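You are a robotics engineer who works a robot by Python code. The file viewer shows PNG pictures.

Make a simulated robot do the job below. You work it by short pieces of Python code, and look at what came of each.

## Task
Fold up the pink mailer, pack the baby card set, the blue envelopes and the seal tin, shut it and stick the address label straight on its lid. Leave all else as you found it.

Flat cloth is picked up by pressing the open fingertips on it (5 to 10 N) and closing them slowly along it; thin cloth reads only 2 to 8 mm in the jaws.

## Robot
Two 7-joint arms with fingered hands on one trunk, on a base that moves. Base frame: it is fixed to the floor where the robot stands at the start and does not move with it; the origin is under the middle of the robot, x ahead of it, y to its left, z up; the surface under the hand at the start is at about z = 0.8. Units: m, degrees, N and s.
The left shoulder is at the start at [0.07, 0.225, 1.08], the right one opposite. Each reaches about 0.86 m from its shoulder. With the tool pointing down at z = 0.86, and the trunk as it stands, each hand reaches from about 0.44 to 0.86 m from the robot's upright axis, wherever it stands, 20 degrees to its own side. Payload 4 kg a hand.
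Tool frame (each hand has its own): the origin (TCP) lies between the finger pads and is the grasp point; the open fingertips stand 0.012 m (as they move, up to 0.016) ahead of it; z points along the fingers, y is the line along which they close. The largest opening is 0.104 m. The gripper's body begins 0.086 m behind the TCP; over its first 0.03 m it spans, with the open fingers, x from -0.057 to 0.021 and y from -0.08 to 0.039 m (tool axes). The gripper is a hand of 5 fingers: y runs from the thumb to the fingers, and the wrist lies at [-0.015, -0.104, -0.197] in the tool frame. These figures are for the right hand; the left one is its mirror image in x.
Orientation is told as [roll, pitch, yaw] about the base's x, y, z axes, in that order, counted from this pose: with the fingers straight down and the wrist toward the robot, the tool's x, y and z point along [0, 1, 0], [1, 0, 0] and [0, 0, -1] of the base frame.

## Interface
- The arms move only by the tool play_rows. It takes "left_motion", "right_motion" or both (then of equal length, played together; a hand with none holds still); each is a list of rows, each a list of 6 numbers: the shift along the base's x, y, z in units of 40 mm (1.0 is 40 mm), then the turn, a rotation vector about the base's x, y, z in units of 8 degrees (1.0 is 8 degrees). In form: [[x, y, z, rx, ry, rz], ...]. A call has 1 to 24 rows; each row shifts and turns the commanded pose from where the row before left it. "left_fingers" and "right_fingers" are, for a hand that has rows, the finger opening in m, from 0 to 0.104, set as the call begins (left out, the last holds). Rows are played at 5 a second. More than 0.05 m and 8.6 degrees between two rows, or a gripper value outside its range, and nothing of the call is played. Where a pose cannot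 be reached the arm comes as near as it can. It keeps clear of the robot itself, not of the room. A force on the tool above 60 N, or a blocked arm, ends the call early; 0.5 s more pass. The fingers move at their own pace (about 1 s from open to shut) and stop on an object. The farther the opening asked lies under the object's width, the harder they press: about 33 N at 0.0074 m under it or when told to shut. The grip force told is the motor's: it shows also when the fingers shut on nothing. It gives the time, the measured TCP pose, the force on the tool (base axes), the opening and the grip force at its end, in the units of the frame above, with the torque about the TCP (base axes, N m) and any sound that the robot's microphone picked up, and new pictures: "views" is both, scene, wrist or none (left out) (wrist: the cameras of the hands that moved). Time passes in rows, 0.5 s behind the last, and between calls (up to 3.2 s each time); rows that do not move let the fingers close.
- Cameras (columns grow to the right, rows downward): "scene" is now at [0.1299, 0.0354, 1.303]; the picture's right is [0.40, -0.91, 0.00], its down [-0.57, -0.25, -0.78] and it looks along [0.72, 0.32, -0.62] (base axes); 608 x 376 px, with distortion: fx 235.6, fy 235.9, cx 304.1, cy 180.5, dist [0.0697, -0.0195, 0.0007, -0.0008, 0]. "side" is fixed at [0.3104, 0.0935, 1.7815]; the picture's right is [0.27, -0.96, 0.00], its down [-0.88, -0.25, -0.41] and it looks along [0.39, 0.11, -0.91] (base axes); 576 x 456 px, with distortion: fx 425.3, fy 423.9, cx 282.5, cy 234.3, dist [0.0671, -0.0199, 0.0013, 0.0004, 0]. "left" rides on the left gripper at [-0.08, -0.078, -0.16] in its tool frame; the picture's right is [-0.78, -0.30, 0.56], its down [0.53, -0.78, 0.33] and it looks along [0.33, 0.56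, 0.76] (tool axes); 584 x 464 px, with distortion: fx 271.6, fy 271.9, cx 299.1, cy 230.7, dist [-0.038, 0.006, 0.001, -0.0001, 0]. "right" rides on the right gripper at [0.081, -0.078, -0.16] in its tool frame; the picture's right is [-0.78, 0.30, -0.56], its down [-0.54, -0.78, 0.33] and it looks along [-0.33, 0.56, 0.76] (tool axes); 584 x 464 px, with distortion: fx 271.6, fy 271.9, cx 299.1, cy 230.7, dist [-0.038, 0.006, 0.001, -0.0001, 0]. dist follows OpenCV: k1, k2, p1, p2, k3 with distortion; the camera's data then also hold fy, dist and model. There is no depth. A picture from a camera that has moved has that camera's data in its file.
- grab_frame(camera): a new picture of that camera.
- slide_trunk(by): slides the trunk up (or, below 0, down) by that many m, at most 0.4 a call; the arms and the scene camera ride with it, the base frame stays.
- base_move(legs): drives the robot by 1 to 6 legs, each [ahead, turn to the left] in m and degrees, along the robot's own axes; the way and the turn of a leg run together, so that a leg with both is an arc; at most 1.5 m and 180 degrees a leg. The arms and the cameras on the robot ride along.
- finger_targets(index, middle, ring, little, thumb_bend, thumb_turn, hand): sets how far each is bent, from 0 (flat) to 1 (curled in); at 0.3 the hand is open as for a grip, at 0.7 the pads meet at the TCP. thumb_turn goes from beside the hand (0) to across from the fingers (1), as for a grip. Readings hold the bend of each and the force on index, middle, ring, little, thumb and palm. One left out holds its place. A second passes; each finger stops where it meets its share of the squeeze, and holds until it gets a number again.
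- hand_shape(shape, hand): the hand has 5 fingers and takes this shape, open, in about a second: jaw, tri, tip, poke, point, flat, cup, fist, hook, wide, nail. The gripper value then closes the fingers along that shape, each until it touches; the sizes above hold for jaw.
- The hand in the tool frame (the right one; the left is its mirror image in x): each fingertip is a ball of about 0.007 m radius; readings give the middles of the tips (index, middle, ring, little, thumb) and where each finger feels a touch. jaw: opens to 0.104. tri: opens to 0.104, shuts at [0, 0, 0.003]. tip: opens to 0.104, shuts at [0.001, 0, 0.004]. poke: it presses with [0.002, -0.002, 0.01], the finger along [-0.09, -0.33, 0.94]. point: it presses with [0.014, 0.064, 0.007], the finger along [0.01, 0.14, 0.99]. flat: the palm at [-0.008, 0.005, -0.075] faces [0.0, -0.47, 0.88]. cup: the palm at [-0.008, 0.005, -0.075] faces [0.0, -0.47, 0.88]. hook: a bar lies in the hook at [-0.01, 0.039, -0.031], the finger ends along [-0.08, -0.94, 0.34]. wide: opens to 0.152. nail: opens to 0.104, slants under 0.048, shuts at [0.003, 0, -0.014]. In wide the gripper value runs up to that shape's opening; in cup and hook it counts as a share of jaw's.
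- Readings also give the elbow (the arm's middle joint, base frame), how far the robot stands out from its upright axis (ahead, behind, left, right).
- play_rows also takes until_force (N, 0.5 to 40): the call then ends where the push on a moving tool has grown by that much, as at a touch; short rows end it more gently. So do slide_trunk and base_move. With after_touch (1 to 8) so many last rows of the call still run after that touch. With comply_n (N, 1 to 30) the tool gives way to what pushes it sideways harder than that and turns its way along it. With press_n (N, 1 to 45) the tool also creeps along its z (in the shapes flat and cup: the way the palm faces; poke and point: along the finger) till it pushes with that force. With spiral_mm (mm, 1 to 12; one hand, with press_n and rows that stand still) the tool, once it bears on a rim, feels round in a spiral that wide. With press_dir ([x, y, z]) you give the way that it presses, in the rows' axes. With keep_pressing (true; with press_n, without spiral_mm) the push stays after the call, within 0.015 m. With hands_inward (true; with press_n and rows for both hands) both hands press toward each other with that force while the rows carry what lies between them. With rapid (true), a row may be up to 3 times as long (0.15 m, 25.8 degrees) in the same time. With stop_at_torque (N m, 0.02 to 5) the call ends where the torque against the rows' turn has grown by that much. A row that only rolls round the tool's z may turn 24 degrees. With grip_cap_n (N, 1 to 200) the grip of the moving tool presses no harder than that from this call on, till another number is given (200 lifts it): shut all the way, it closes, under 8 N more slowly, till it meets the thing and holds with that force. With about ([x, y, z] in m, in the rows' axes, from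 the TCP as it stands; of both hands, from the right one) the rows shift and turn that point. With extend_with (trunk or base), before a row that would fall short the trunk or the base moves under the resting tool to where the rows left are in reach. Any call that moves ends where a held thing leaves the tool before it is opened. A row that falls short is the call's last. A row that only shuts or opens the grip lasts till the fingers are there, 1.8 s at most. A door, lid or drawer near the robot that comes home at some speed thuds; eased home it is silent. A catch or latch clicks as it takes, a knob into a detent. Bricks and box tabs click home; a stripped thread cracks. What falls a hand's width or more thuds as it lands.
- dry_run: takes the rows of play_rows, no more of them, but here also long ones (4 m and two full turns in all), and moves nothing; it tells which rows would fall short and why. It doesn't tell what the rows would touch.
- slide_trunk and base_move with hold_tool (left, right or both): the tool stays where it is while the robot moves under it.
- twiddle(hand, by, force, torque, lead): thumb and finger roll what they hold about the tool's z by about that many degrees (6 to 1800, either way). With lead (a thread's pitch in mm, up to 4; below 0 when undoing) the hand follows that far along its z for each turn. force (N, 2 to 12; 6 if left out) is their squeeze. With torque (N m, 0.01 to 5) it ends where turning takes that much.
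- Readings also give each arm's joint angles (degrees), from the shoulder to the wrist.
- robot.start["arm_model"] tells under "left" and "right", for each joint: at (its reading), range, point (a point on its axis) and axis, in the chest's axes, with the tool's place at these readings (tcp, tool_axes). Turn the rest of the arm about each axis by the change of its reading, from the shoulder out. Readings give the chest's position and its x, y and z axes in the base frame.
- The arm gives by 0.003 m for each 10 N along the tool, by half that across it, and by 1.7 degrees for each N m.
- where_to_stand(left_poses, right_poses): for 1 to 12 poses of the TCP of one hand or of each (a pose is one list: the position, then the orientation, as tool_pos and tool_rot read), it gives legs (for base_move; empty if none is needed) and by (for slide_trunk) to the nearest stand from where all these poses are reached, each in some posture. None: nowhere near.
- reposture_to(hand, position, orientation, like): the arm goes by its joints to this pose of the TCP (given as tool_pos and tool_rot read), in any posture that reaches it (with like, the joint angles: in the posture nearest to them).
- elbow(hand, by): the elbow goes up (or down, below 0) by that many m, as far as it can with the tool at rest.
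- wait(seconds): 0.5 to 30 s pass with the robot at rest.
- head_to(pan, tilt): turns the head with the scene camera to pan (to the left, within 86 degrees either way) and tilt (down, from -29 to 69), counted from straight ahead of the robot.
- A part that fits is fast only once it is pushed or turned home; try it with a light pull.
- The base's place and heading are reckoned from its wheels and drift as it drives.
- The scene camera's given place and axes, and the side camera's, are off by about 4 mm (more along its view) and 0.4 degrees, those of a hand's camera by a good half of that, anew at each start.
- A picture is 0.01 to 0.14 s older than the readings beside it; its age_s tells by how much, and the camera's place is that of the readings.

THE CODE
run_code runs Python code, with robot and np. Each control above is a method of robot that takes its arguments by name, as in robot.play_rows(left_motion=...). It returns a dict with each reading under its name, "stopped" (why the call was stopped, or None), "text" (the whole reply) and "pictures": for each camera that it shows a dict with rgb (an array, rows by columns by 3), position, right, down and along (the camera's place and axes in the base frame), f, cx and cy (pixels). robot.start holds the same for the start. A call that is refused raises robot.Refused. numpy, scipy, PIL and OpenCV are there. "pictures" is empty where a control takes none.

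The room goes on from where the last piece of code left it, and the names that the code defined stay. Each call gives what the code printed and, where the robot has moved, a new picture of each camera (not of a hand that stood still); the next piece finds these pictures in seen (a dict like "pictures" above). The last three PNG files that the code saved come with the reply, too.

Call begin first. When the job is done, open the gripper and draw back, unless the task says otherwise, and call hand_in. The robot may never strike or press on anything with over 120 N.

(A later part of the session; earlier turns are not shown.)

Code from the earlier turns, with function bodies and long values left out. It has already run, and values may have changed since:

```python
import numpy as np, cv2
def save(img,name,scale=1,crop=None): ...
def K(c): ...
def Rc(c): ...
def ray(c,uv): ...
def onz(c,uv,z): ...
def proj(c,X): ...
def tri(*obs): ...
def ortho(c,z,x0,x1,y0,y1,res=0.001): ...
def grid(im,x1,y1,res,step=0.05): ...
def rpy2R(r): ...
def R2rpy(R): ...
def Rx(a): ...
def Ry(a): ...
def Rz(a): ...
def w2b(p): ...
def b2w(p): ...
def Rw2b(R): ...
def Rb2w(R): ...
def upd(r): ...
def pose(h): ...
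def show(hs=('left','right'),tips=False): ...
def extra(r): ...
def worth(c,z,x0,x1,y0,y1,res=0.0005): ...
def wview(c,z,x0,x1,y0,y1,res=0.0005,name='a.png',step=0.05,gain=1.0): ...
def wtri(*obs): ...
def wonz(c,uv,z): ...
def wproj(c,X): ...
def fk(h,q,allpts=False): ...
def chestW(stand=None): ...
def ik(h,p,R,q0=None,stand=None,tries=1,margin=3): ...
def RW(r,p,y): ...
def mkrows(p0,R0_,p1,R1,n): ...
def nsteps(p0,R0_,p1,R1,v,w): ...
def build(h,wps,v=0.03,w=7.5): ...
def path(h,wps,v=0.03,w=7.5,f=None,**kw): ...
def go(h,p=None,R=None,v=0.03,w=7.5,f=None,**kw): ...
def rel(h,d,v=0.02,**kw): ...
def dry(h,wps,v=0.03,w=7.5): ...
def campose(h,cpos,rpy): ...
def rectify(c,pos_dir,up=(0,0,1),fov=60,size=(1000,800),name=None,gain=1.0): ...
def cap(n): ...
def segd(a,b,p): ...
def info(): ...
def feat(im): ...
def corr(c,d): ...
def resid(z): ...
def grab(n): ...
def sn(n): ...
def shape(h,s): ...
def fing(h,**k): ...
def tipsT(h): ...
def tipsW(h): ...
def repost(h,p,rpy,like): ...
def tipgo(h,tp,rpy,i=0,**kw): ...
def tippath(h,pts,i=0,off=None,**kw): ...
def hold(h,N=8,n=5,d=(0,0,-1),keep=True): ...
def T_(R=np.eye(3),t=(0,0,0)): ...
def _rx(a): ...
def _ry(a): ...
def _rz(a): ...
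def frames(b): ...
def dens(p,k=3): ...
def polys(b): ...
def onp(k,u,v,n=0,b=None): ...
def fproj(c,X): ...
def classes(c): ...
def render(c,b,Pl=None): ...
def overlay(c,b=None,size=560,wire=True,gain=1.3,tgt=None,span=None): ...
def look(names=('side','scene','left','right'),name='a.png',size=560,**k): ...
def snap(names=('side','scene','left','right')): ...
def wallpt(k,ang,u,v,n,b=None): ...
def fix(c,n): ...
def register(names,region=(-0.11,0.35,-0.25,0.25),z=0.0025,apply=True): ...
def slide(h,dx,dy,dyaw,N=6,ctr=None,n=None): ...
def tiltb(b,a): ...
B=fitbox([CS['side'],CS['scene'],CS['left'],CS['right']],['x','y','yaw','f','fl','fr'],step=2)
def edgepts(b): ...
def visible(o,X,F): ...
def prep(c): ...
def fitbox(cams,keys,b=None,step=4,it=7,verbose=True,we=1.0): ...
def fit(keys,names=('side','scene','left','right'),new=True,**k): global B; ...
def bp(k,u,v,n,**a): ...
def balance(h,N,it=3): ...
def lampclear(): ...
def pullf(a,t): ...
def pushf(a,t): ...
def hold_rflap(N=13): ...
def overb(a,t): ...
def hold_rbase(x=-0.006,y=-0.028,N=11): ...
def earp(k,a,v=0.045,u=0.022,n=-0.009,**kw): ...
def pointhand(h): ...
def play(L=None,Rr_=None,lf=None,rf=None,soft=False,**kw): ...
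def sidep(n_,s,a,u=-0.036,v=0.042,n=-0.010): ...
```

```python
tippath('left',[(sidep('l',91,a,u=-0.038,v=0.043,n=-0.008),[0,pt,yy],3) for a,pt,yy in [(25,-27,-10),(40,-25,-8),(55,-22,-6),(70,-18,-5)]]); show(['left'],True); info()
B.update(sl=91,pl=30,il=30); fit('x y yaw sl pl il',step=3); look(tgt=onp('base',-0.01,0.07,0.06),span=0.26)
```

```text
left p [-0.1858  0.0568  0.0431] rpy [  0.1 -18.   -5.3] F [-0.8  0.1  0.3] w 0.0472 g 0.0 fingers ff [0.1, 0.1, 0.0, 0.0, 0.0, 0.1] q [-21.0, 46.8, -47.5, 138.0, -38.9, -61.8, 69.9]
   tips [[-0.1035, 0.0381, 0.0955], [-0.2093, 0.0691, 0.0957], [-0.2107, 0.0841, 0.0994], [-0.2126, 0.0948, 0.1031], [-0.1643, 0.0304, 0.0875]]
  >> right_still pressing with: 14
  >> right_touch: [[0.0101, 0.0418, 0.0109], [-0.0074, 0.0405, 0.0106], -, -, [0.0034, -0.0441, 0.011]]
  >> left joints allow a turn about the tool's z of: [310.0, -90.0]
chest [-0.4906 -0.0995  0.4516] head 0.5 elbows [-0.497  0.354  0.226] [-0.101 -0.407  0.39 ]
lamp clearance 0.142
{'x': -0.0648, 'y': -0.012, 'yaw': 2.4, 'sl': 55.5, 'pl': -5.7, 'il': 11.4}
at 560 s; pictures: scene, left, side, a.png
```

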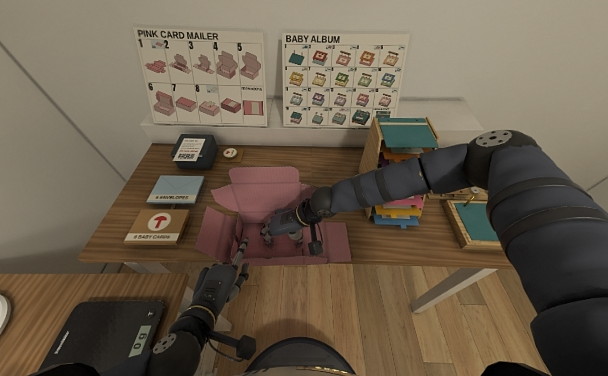

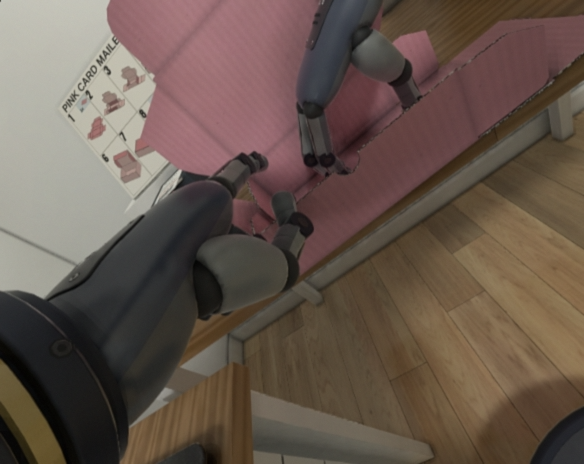

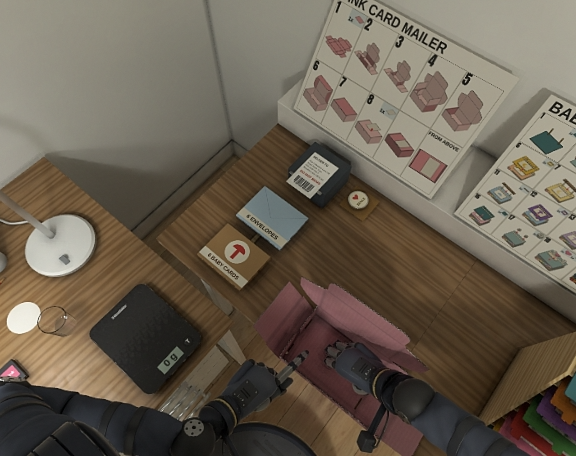

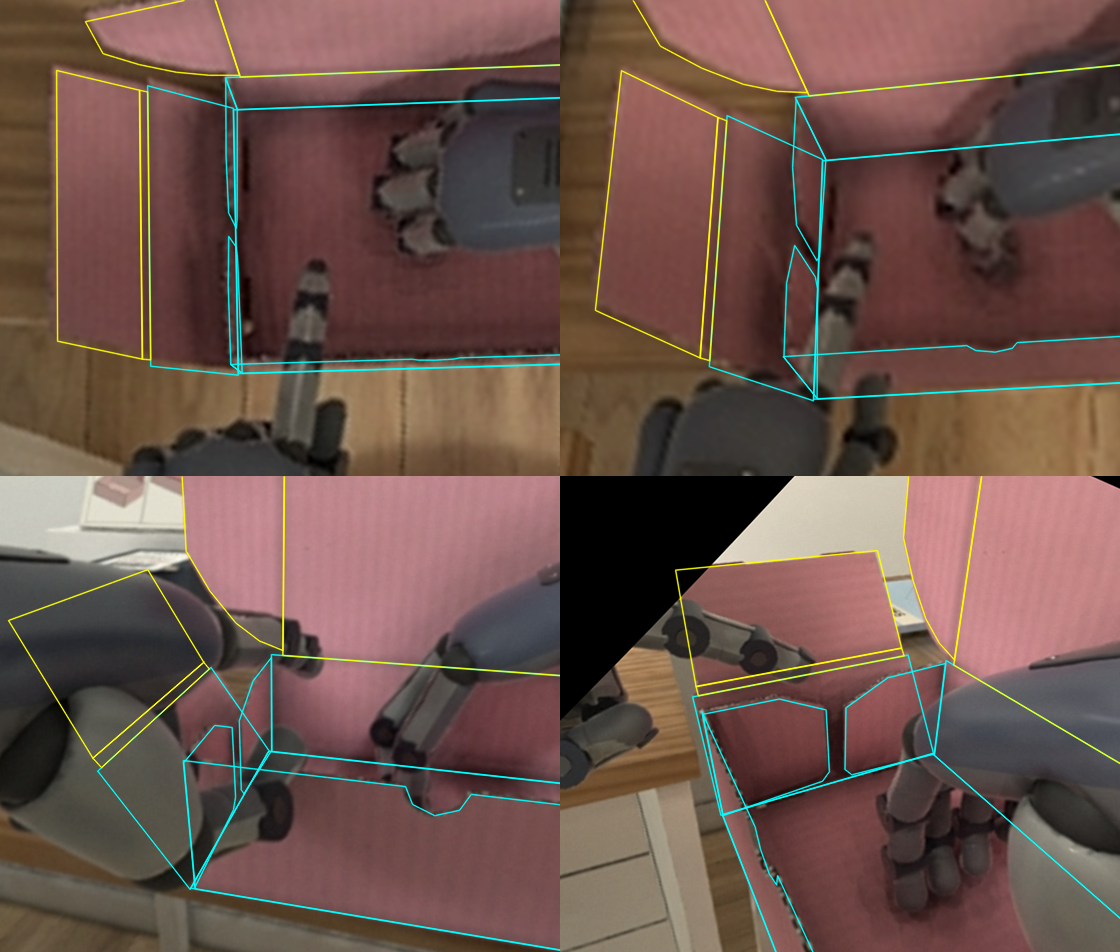

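```python
B.update(sl=56,pl=2,il=2)
rel('right',[0,0,0.008],v=0.004)
r=upd(robot.slide_trunk(by=0.09,hold_tool='both')); show(); info()
wps=[([-0.17,0.05,0.13],[0,-12,-3]),([-0.10,0.14,0.17],[0,-3,-5]),([-0.07,0.21,0.19],[0,3,-15])]
dry('left',wps); path('left',wps); show(['left']); info()
```

```text
STOPPED: stopped in row 2 (right hand): the held thing left the tool; the commanded pose is now the measured one
left p [-0.1856  0.0561  0.0432] rpy [  0.  -17.9  -5.2] F [-0.3 -0.3 -0.5] w 0.0472 g 0.1 fingers ff [0.0, 0.0, 0.1, 0.1, 0.1, 0.0] q [-21.0, 46.9, -47.5, 138.0, -38.9, -61.8, 69.9]
right p [-0.07   -0.0527  0.0144] rpy [-0.2  0.  87.1] F [-0.7  0.   2.1] w 0.0688 g 0.0 wide ff [0.0, 1.6, 0.0, 0.0, 0.1, 0.0] q [81.1, 17.9, -123.2, 95.2, 80.2, -18.6, -6.0]
  >> right_touch: [-, [-0.0077, 0.0413, 0.012], -, -, -]
  >> right joints allow a turn about the tool's z of: [0.0, 0.0]
  >> stopped in row 2 (right hand): the held thing left the tool; the commanded pose is now the measured one
chest [-0.4903 -0.1006  0.4519] head 0.5 elbows [-0.496  0.358  0.226] [-0.103 -0.41   0.39 ]
lamp clearance 0.142
Traceback (most recent call last):
  File "code8", line 29, in rel
    def rel(h,d,v=0.02,**kw): return go(h,pose(h)[0]+np.array(d,float),None,v,**kw)
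                                     ~~^^^^^^^^^^^^^^^^^^^^^^^^^^^^^^^^^^^^^^^^^^^^
  File "code8", line 28, in go
    def go(h,p=None,R=None,v=0.03,w=7.5,f=None,**kw): return path(h,[(p,R)],v,w,f,**kw)
                                                             ~~~~^^^^^^^^^^^^^^^^^^^^^^
  File "code8", line 27, in path
    return play(L=rows,lf=f,**kw) if h=='left' else play(Rr_=rows,rf=f,**kw)
                                                    ~~~~^^^^^^^^^^^^^^^^^^^^
  File "code64", line 17, in play
    show(); info(); raise RuntimeError('move fell short')
                    ^^^^^^^^^^^^^^^^^^^^^^^^^^^^^^^^^^^^^
RuntimeError: move fell short
at 561 s; pictures: scene, right, side
```

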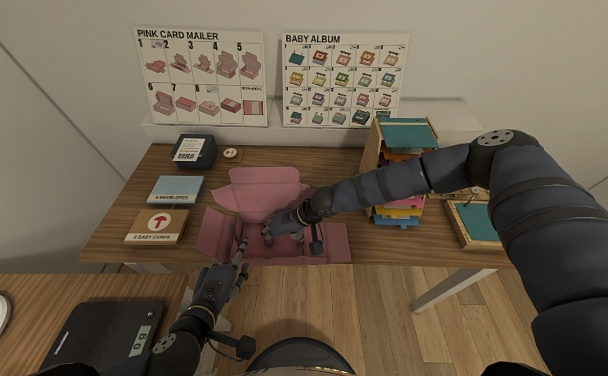

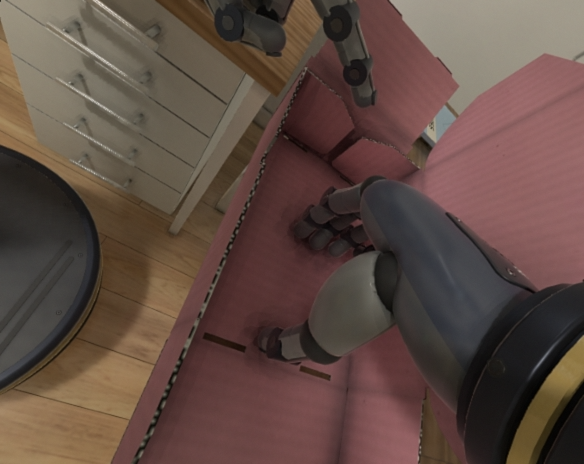

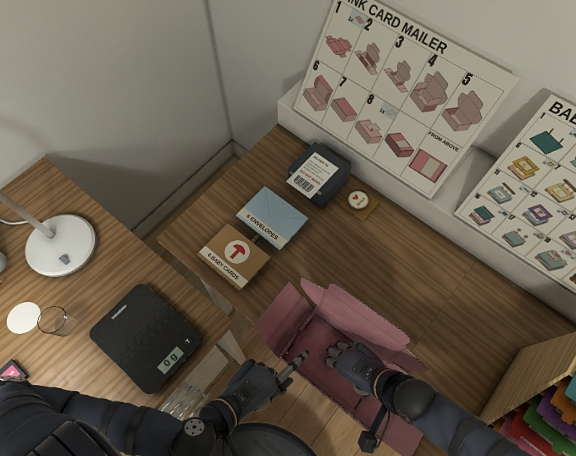

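```python
rel('right',[0,0,0.008],v=0.004)
r=upd(robot.slide_trunk(by=0.08,hold_tool='both')); show(); info()
wps=[([-0.16,0.05,0.12],[0,-12,-3]),([-0.10,0.14,0.17],[0,-3,-5]),([-0.07,0.21,0.19],[0,3,-15])]
t=dry('left',wps)
if 'every row is in reach' in t: path('left',wps); show(['left']); info()
```

```text
left p [-0.1847  0.0578  0.0421] rpy [  0.  -17.9  -5.2] F [-0.5 -0.3  0.3] w 0.0472 g 0.0 fingers ff [0.1, 0.0, 0.1, 0.0, 0.0, 0.1] q [-21.4, 42.4, -48.3, 122.7, -46.9, -52.0, 78.8]
right p [-0.0706 -0.0519  0.0218] rpy [-0.2  0.1 87.1] F [ 0.4 -0.1  0.9] w 0.0695 g 0.1 wide ff [0.1, 0.0, 0.0, 0.0, 0.1, 0.0] q [72.5, 14.3, -125.4, 84.2, 84.8, -13.8, -15.7]
chest [-0.4901 -0.099   0.5298] head 0.5 elbows [-0.503  0.335  0.29 ] [-0.112 -0.385  0.422]
lamp clearance 0.104
every row is in reach
left fingertips at the last pose, as now bent (base frame): [[0.618, 0.147, 1.011], [0.554, 0.228, 1.05], [0.562, 0.241, 1.054], [0.569, 0.25, 1.059], [0.564, 0.175, 1.025]]
left p [-0.0704  0.2079  0.1899] rpy [  0.    2.8 -15.4] F [-0.2  0.4  0.1] w 0.0472 g 0.1 fingers ff [0.0, 0.0, 0.0, 0.1, 0.0, 0.1] q [6.5, 74.8, -27.7, 127.0, 46.4, -53.6, 34.6]
  >> left joints allow a turn about the tool's z of: [210.0, -70.0]
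chest [-0.4906 -0.1003  0.5309] head 0.5 elbows [-0.4    0.44   0.441] [-0.114 -0.387  0.424]
lamp clearance 0.18
at 567 s; pictures: scene, right, left, side
```

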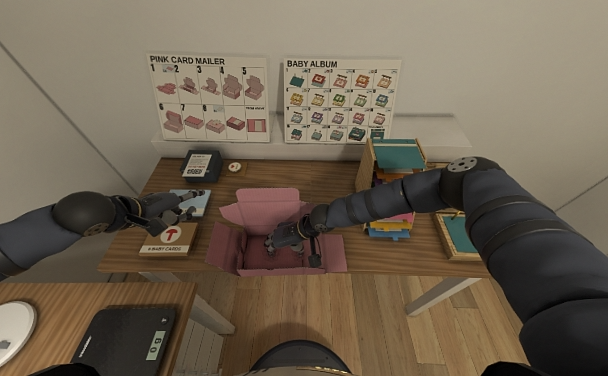

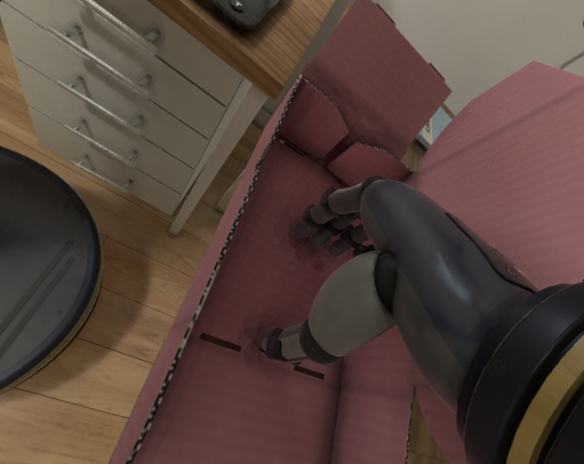

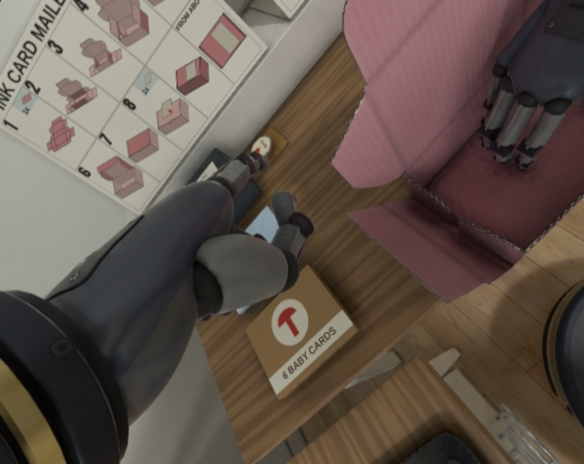

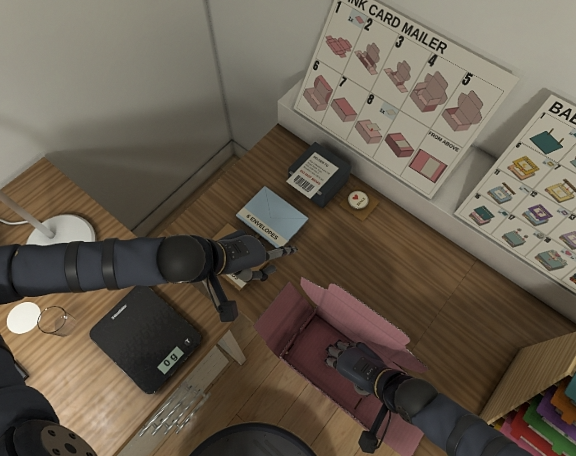

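```python
def unhold(h,dz=0.012):
    z=pose(h)[0][2]+dz
    for _ in range(3):
        p=pose(h)[0]
        if p[2]>z-0.002: break
        go(h,[p[0],p[1],z],None,v=0.005,soft=True)
p=onp('base',-0.008,-0.046,0); yw=B['yaw']
go('right',[p[0],p[1],0.021],[0,-0.5,85+yw],v=0.008); rel('right',[0,0,-0.015],v=0.002,until_force=3); hold('right',14); balance('right',14)
shape('left','jaw'); 
go('left',[-0.06,0.20,0.19],[0,3,-50],f=0.03); go('left',[-0.08,0.19,0.18],[0,0,-90+yw]); show(['left']); info(); print(tipsT('left'))
fit('x y yaw sl pl il',step=2)
XS=-0.004
st=sidep('l',B['sl'],B['pl']+B['il'],u=XS,v=0.032,n=-0.025); print(st)
wps=[(st+[0,0.03,0.04],[0,-25,-90+yw]),(st,[0,-45,-90+yw])]
tippath('left',wps,i=1,v=0.02); show(['left'],True); info()
snap(); look(tgt=onp('base',-0.01,0.1,0.06),span=0.3)
```

```text
bal [0.0, 5.5, 0.1, 0.0, 8.8, 0.1] [-0.4 -0.6 86.8]
left p [-0.0796  0.19    0.1805] rpy [  0.2   0.2 -87.8] F [-0.3 -0.1 -0.8] w 0.0292 g 0.0 jaw ff [0.0, 0.0, 0.0, 0.0, 0.0, 0.0] q [22.9, 65.2, -34.4, 105.2, 99.0, -70.5, -67.0]
  >> right_still pressing with: 14
  >> right_touch: [-, [-0.0094, 0.0422, 0.0116], -, -, [0.0031, -0.0482, 0.0104]]
  >> left joints allow a turn about the tool's z of: [140.0, -140.0]
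chest [-0.4911 -0.0997  0.5297] head 0.5 elbows [-0.35   0.423  0.4  ] [-0.122 -0.405  0.401]
lamp clearance 0.204
[[-0.0061  0.022   0.0043]
 [ 0.0117  0.0222  0.0045]
 [ 0.0267  0.0218 -0.0003]
 [ 0.0425  0.0249 -0.0114]
 [-0.0005 -0.0233  0.0027]]
{'x': -0.0636, 'y': -0.012, 'yaw': 2.2, 'sl': 56.7, 'pl': 1.3, 'il': 0.5}
[-0.0743  0.1597  0.0748]
left p [-0.0901  0.1778  0.0627] rpy [ -0.4 -45.1 -87.2] F [ 0.4 -0.4 -0.7] w 0.0291 g 0.0 jaw ff [0.0, 0.1, 0.0, 0.0, 0.0, 0.0] q [14.6, 41.0, -26.3, 53.1, 131.0, -91.7, -119.1]
   tips [[-0.0953, 0.159, 0.0753], [-0.0775, 0.1595, 0.0752], [-0.0626, 0.1638, 0.0782], [-0.0471, 0.1702, 0.0882], [-0.0913, 0.1923, 0.0443]]
  >> right_still pressing with: 14
  >> right_touch: [-, [-0.009, 0.0416, 0.0121], -, -, [0.004, -0.0486, 0.011]]
  >> left joints allow a turn about the tool's z of: [70.0, -100.0]
chest [-0.4908 -0.0996  0.5297] head 0.5 elbows [-0.342  0.335  0.287] [-0.122 -0.405  0.401]
lamp clearance 0.214
at 577 s; pictures: scene, right, left, side, a.png
```

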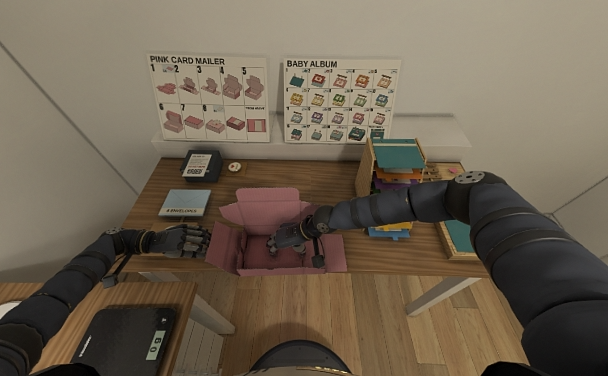

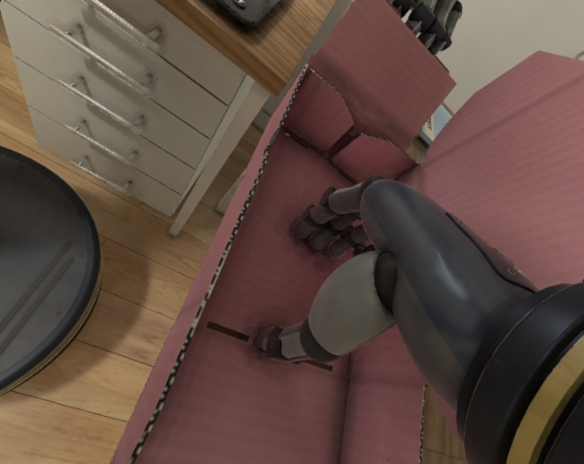

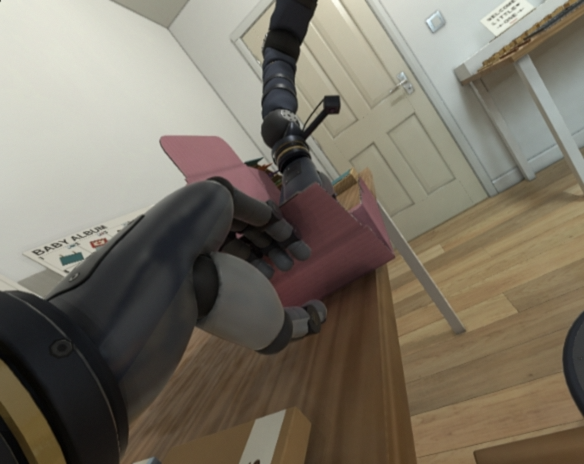

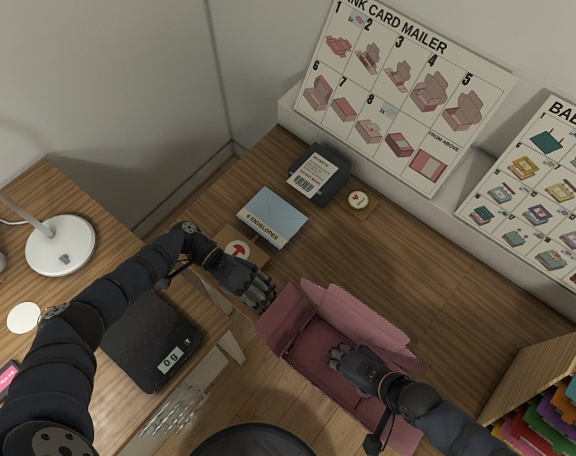

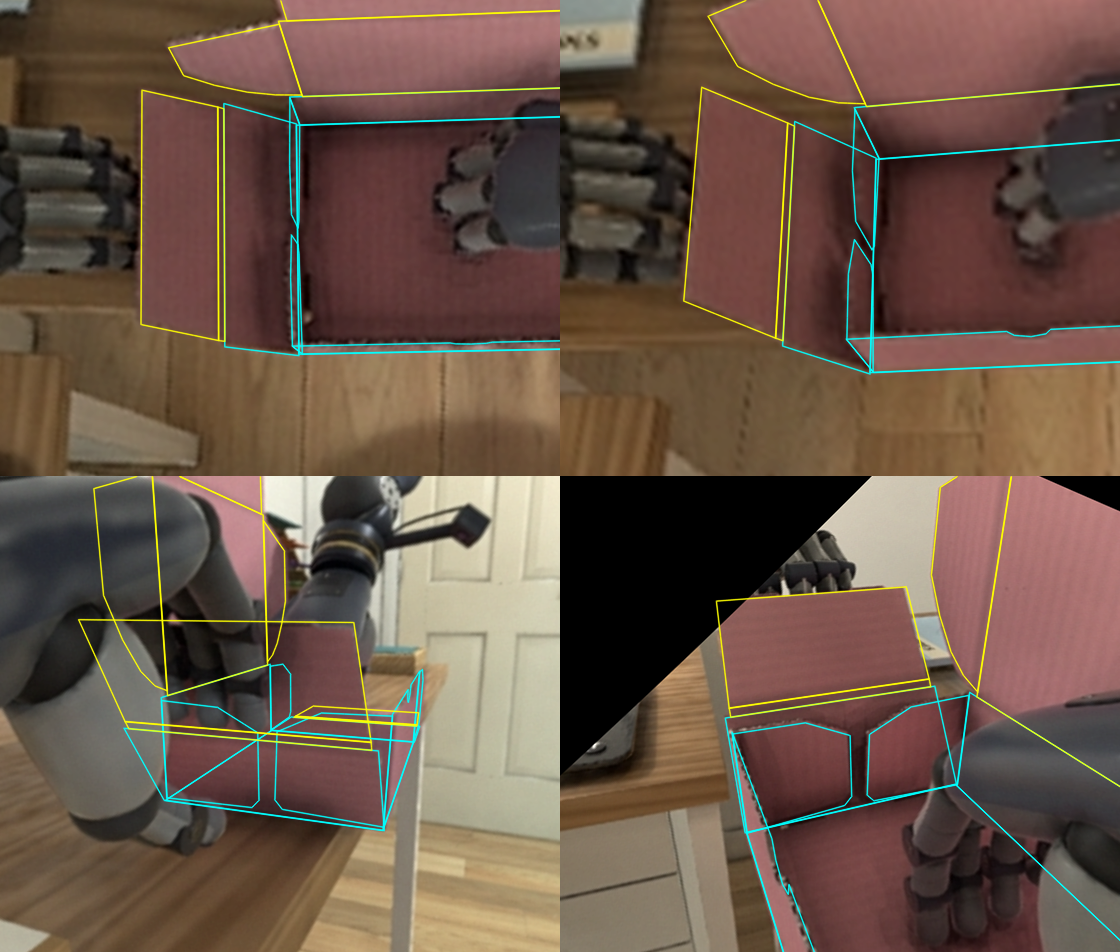

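```python
yw=B['yaw']; OFF=tipsT('left')[1].copy()
tippath('left',[(sidep('l',s,a,u=XS,v=0.037,n=-0.009),[0,pt,-90+yw],3) for s,a,pt in [(57,2,-45),(68,4,-42),(80,6,-38),(90,10,-34),(91,25,-30),(91,40,-26),(91,52,-23)]],off=OFF); show(['left'],True)
B.update(sl=91,pl=22,il=22); fit('x y yaw sl pl il',step=3); look(tgt=onp('base',-0.01,0.07,0.06),span=0.26)
```

```text
left p [-0.0802  0.08    0.0949] rpy [ -0.1 -23.2 -87.9] F [1.  0.4 0.6] w 0.0301 g 0.0 jaw ff [1.4, 0.1, 0.0, 0.0, 0.1, 0.0] q [15.0, 48.3, -36.6, 91.1, 111.0, -61.2, -87.7]
   tips [[-0.0849, 0.059, 0.0999], [-0.0686, 0.0587, 0.1008], [-0.0527, 0.0611, 0.1037], [-0.037, 0.0632, 0.1151], [-0.0814, 0.1003, 0.0832]]
  >> left_touch: [[-0.0106, 0.0223, 0.0127], -, -, -, -]
  >> right_still pressing with: 14
  >> right_touch: [-, [-0.0085, 0.0432, 0.0123], -, -, [0.0033, -0.0479, 0.0112]]
  >> left joints allow a turn about the tool's z of: [130.0, -40.0]
{'x': -0.064, 'y': -0.0136, 'yaw': 2.6, 'sl': 90.9, 'pl': 22.5, 'il': 22.1}
at 582 s; pictures: scene, left, side, a.png
```

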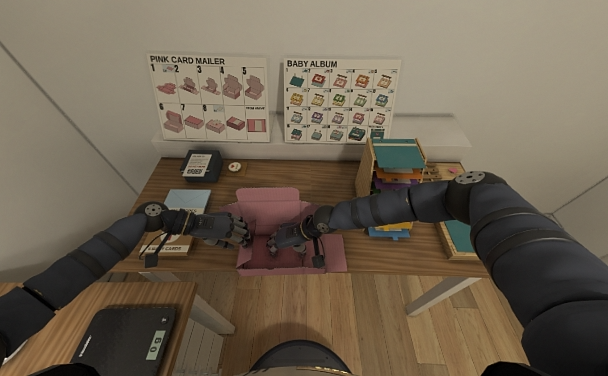

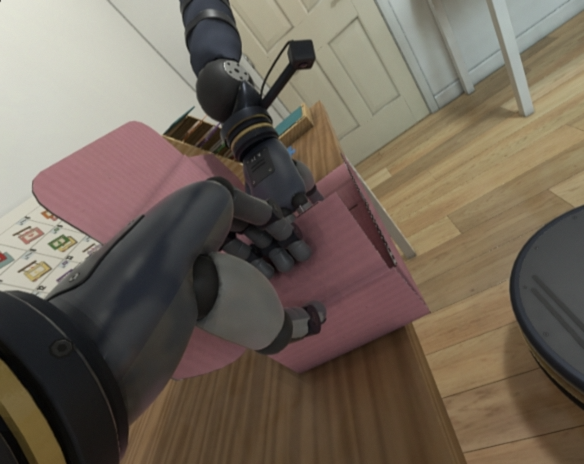

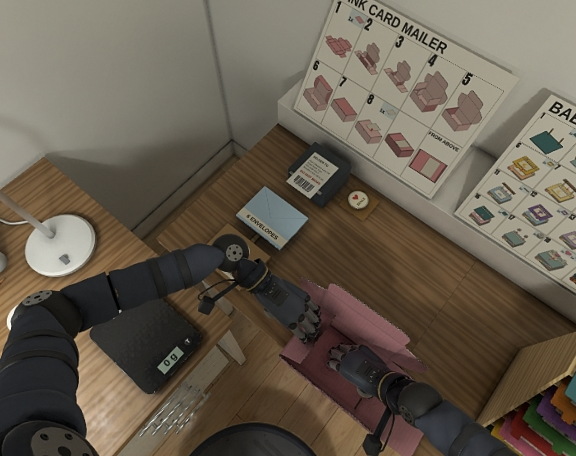

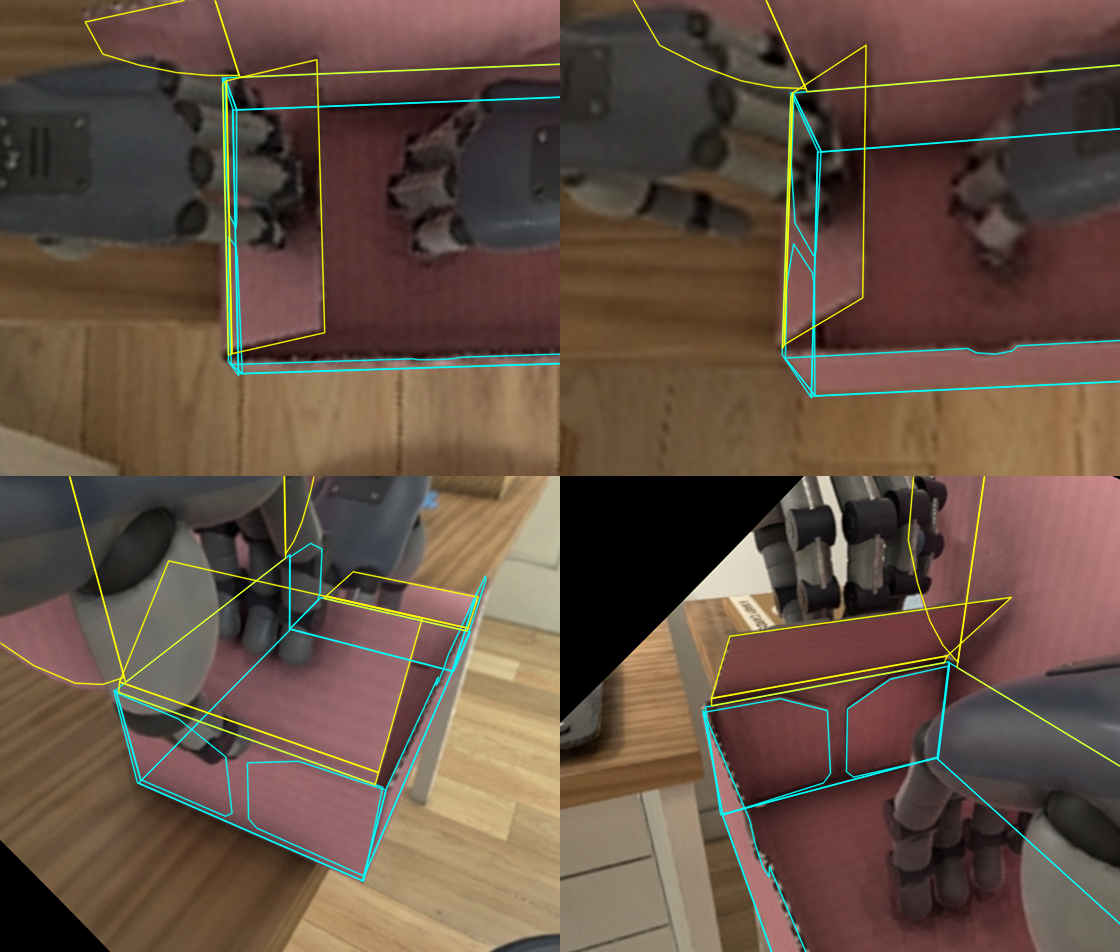

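```python
yw=B['yaw']
def offw(h,w): return np.array([0.0117 if h=='left' else -0.0117,w/2+0.0072,0.0045])
def rollseq(h,n_,seq,w,n=3,**kw):
    sg=-1 if n_=='l' else 1
    return tippath(h,[(sidep(n_,90.5,a,u=XS,v=v,n=-0.009),[0,pt,sg*90+B['yaw']],n) for a,v,pt in seq],off=offw(h,w),f=w,**kw)
rollseq('left','l',[(66,.037,-20),(80,.038,-16),(94,.038,-12),(108,.039,-8)],0.052); show(['left'],True)
B.update(sl=90,pl=52,il=52); fit('x y yaw sl pl il',step=3); look(tgt=onp('base',-0.01,0.07,0.05),span=0.24)
```

```text
left p [-0.0824  0.073   0.0676] rpy [  0.3  -7.6 -87.5] F [-0.3 -1.   1.3] w 0.0514 g 0.1 jaw ff [0.0, 1.0, 0.1, 0.0, 0.0, 0.2] q [21.1, 48.4, -47.1, 96.9, 90.6, -55.9, -69.3]
   tips [[-0.0869, 0.0398, 0.0681], [-0.0699, 0.0404, 0.0679], [-0.0535, 0.0417, 0.0717], [-0.0378, 0.0419, 0.0839], [-0.0839, 0.1056, 0.0604]]
  >> left_touch: [-, [0.009, 0.0328, 0.0114], -, -, -]
  >> right_still pressing with: 14
  >> right_touch: [-, [-0.0089, 0.0415, 0.0121], -, -, [0.004, -0.0473, 0.011]]
  >> left joints allow a turn about the tool's z of: [150.0, -160.0]
{'x': -0.064, 'y': -0.0137, 'yaw': 2.6, 'sl': 89.2, 'pl': 47.5, 'il': 53.7}
at 585 s; pictures: scene, left, side, a.png
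```

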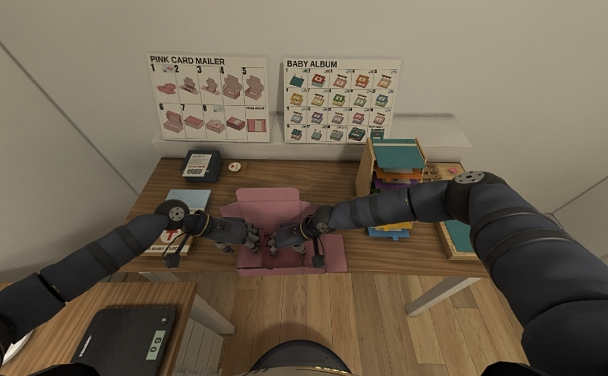

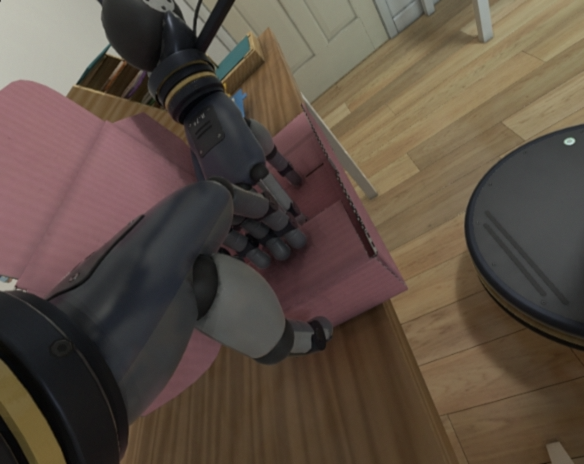

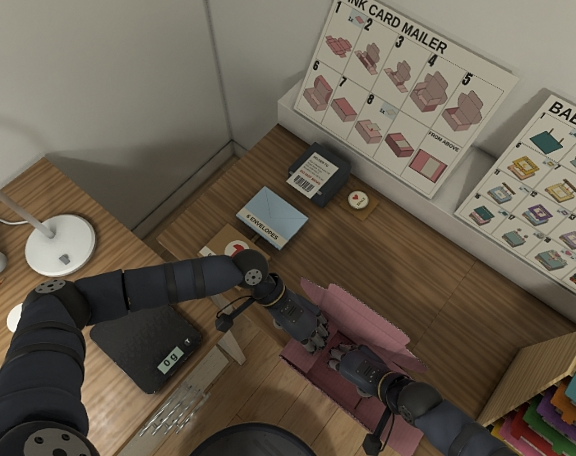

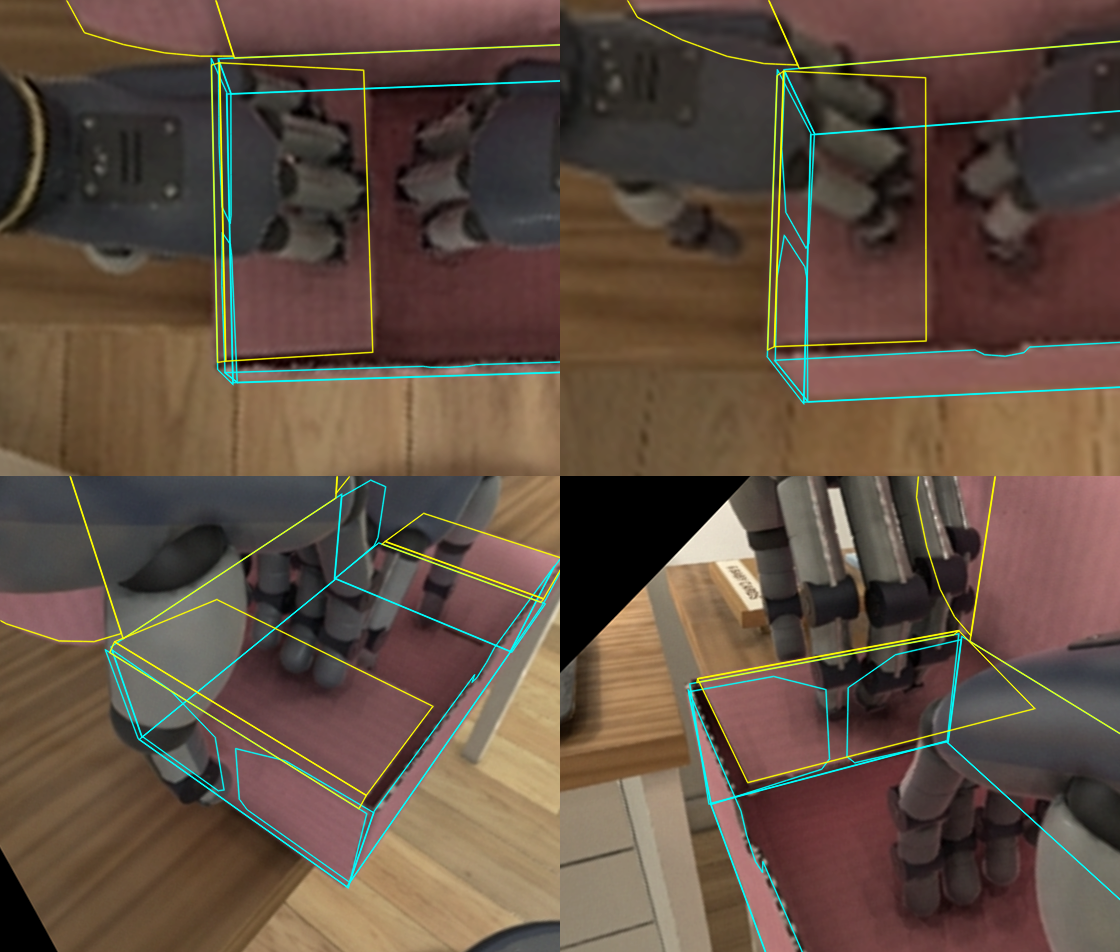

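```python
rollseq('left','l',[(121,.040,-5),(134,.040,-3)],0.037,n=4); show(['left'],True)
rollseq('left','l',[(145,.041,-1),(155,.042,0)],0.025,n=4,grip_cap_n=15); show(['left'],True)
B.update(sl=90,pl=76,il=76); fit('x y yaw sl pl il',step=2); look(tgt=onp('base',-0.01,0.07,0.04),span=0.22)
```

```text
left p [-0.0832  0.0621  0.0512] rpy [ -0.4  -2.9 -87.2] F [0.  1.1 1.2] w 0.0347 g 0.5 jaw ff [0.0, 1.0, 0.0, 0.0, 1.2, 0.1] q [22.8, 46.0, -50.4, 96.5, 83.2, -56.4, -63.2]
   tips [[-0.0874, 0.0374, 0.0491], [-0.0709, 0.0388, 0.0486], [-0.0558, 0.0446, 0.052], [-0.0395, 0.0425, 0.0635], [-0.085, 0.088, 0.047]]
  >> left_touch: [-, [0.0149, 0.0221, 0.0126], -, -, [-0.0003, -0.0194, 0.0032]]
  >> right_still pressing with: 14
  >> right_touch: [-, [-0.0094, 0.042, 0.0125], -, -, [0.0041, -0.0491, 0.011]]
  >> left joints allow a turn about the tool's z of: [160.0, -150.0]
left p [-0.0859  0.0706  0.0372] rpy [  0.3  -0.1 -87.7] F [-0.1 -0.   2. ] w 0.0245 g 2.3 jaw ff [0.5, 0.3, 0.6, 0.1, 0.9, 0.0] q [22.8, 45.7, -51.5, 95.5, 80.3, -56.1, -62.9]
   tips [[-0.0906, 0.0519, 0.0333], [-0.0746, 0.0524, 0.0339], [-0.0588, 0.0563, 0.037], [-0.0422, 0.0557, 0.0495], [-0.0872, 0.089, 0.0348]]
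  >> left_touch: [[-0.0056, 0.0133, 0.0052], [0.0107, 0.0132, 0.0058], [0.0268, 0.0116, 0.0033], -, [-0.0008, -0.0109, 0.0029]]
  >> right_still pressing with: 14
  >> right_touch: [-, [-0.0094, 0.0434, 0.0118], -, -, [0.0048, -0.0484, 0.0109]]
  >> left joints allow a turn about the tool's z of: [160.0, -150.0]
{'x': -0.0642, 'y': -0.0158, 'yaw': 2.5, 'sl': 89.3, 'pl': 91.9, 'il': 78.3}
at 589 s; pictures: scene, left, side, a.png
```

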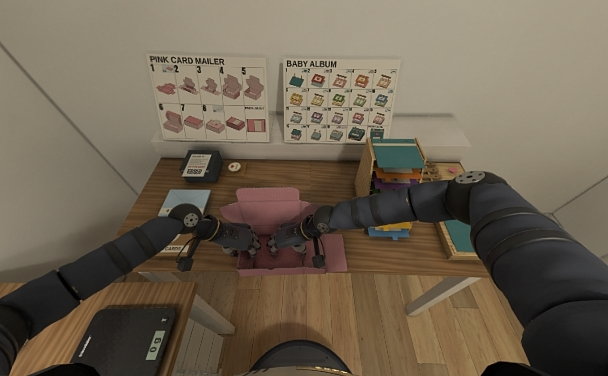

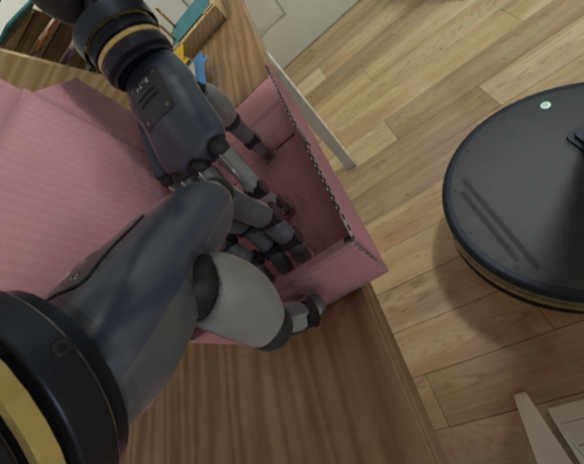

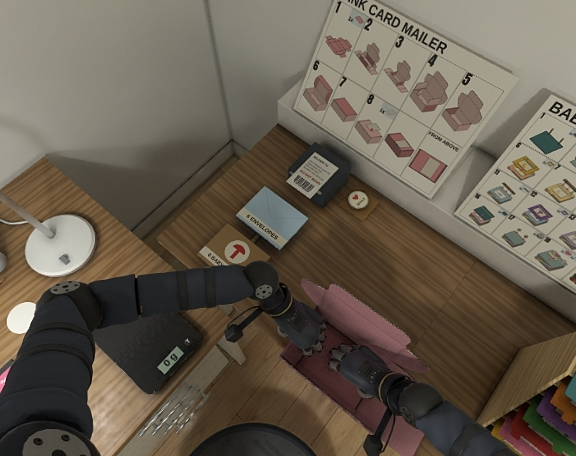

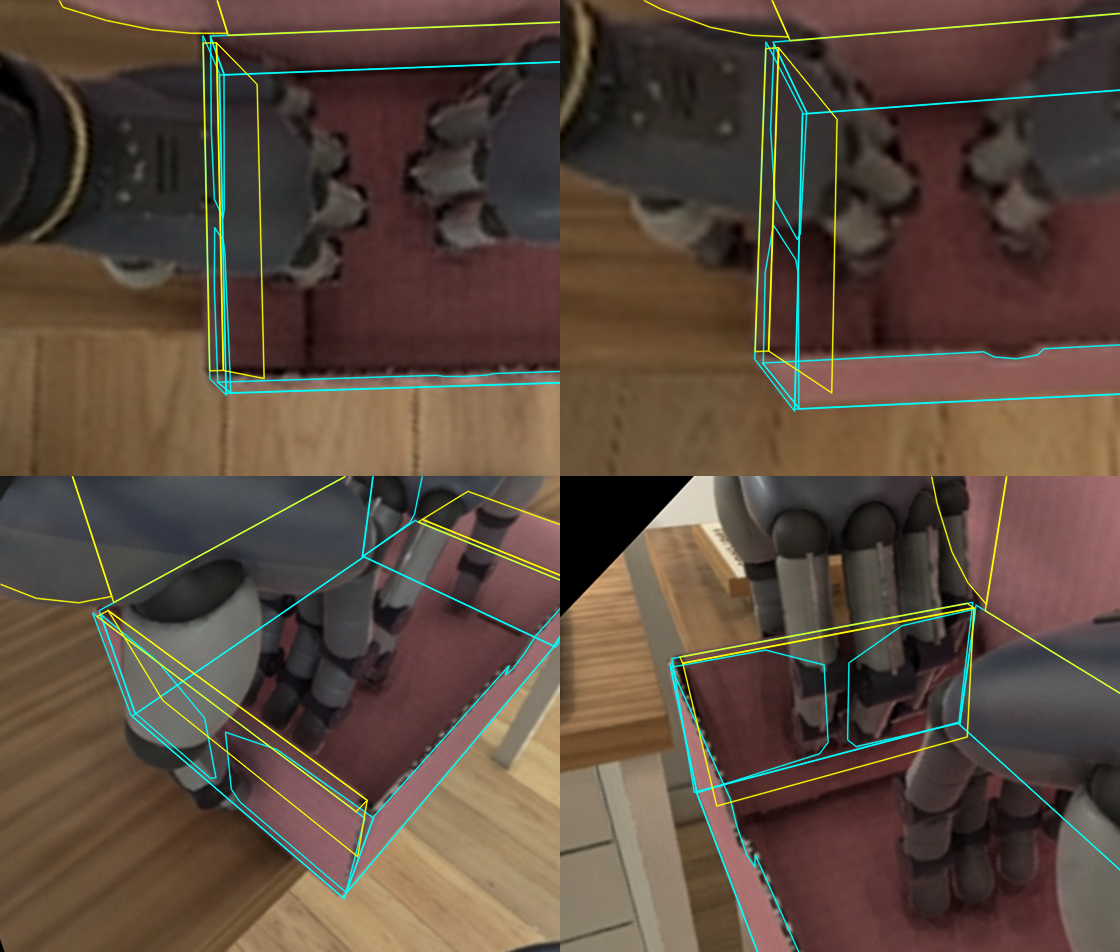

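```python
B.update(pl=76,il=76); yw=B['yaw']
p=onp('base',XS-0.012,0.0895,0.028); go('left',p,[0,0,-90+yw],v=0.002,f=0.014); show(['left'],True)
p=onp('base',XS-0.012,0.0935,0.026); path('left',[(p,[0,0,-90+yw],4),(None,None,6)],f=0.0,grip_cap_n=15); show(['left'],True)
B.update(pl=90,il=90); snap(); look(tgt=onp('base',-0.01,0.07,0.04),span=0.22,wire=False)
```

```text
left p [-0.0843  0.0731  0.0344] rpy [ -0.2  -0.2 -87.7] F [-2.9  3.1  8.3] w 0.0189 g 15.2 jaw ff [6.0, 2.9, 0.9, 0.1, 12.8, 0.0] q [23.0, 45.4, -51.5, 94.3, 80.9, -56.5, -63.8]
   tips [[-0.0893, 0.0588, 0.032], [-0.0726, 0.0596, 0.0314], [-0.0571, 0.06, 0.0341], [-0.0413, 0.061, 0.0461], [-0.0857, 0.0857, 0.0324]]
  >> left_touch: [[-0.0052, 0.0095, 0.004], [0.0108, 0.009, 0.0038], [0.028, 0.0089, 0.0013], -, [-0.0012, -0.008, 0.0008]]
  >> right_still pressing with: 14
  >> right_touch: [-, [-0.0083, 0.0426, 0.0119], -, -, [0.0045, -0.0478, 0.0111]]
  >> left joints allow a turn about the tool's z of: [160.0, -150.0]
left p [-0.0823  0.0747  0.033 ] rpy [  0.3  -0.4 -87.4] F [-5.2 -1.  17.8] w 0.0193 g 14.9 jaw ff [9.1, 4.8, 2.1, 0.0, 12.7, 0.1] q [22.7, 45.5, -51.3, 94.1, 81.0, -56.0, -64.3]
   tips [[-0.0873, 0.0603, 0.0306], [-0.071, 0.0612, 0.0303], [-0.0532, 0.0616, 0.033], [-0.0394, 0.0629, 0.0451], [-0.0838, 0.0872, 0.0309]]
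  >> left_mean force: [-4.78, 1.19, 18.17]
  >> left_touch: [[-0.0047, 0.0109, 0.0035], [0.0109, 0.01, 0.0052], [0.028, 0.0087, 0.0008], -, [0.0002, -0.0079, 0.0012]]
  >> right_mean force: [-0.12, -3.94, 13.6]
  >> right_still pressing with: 14
  >> right_touch: [-, [-0.0078, 0.0431, 0.0131], -, -, [0.0042, -0.0484, 0.0106]]
  >> left joints allow a turn about the tool's z of: [160.0, -150.0]
at 592 s; pictures: scene, left, side, a.png
```

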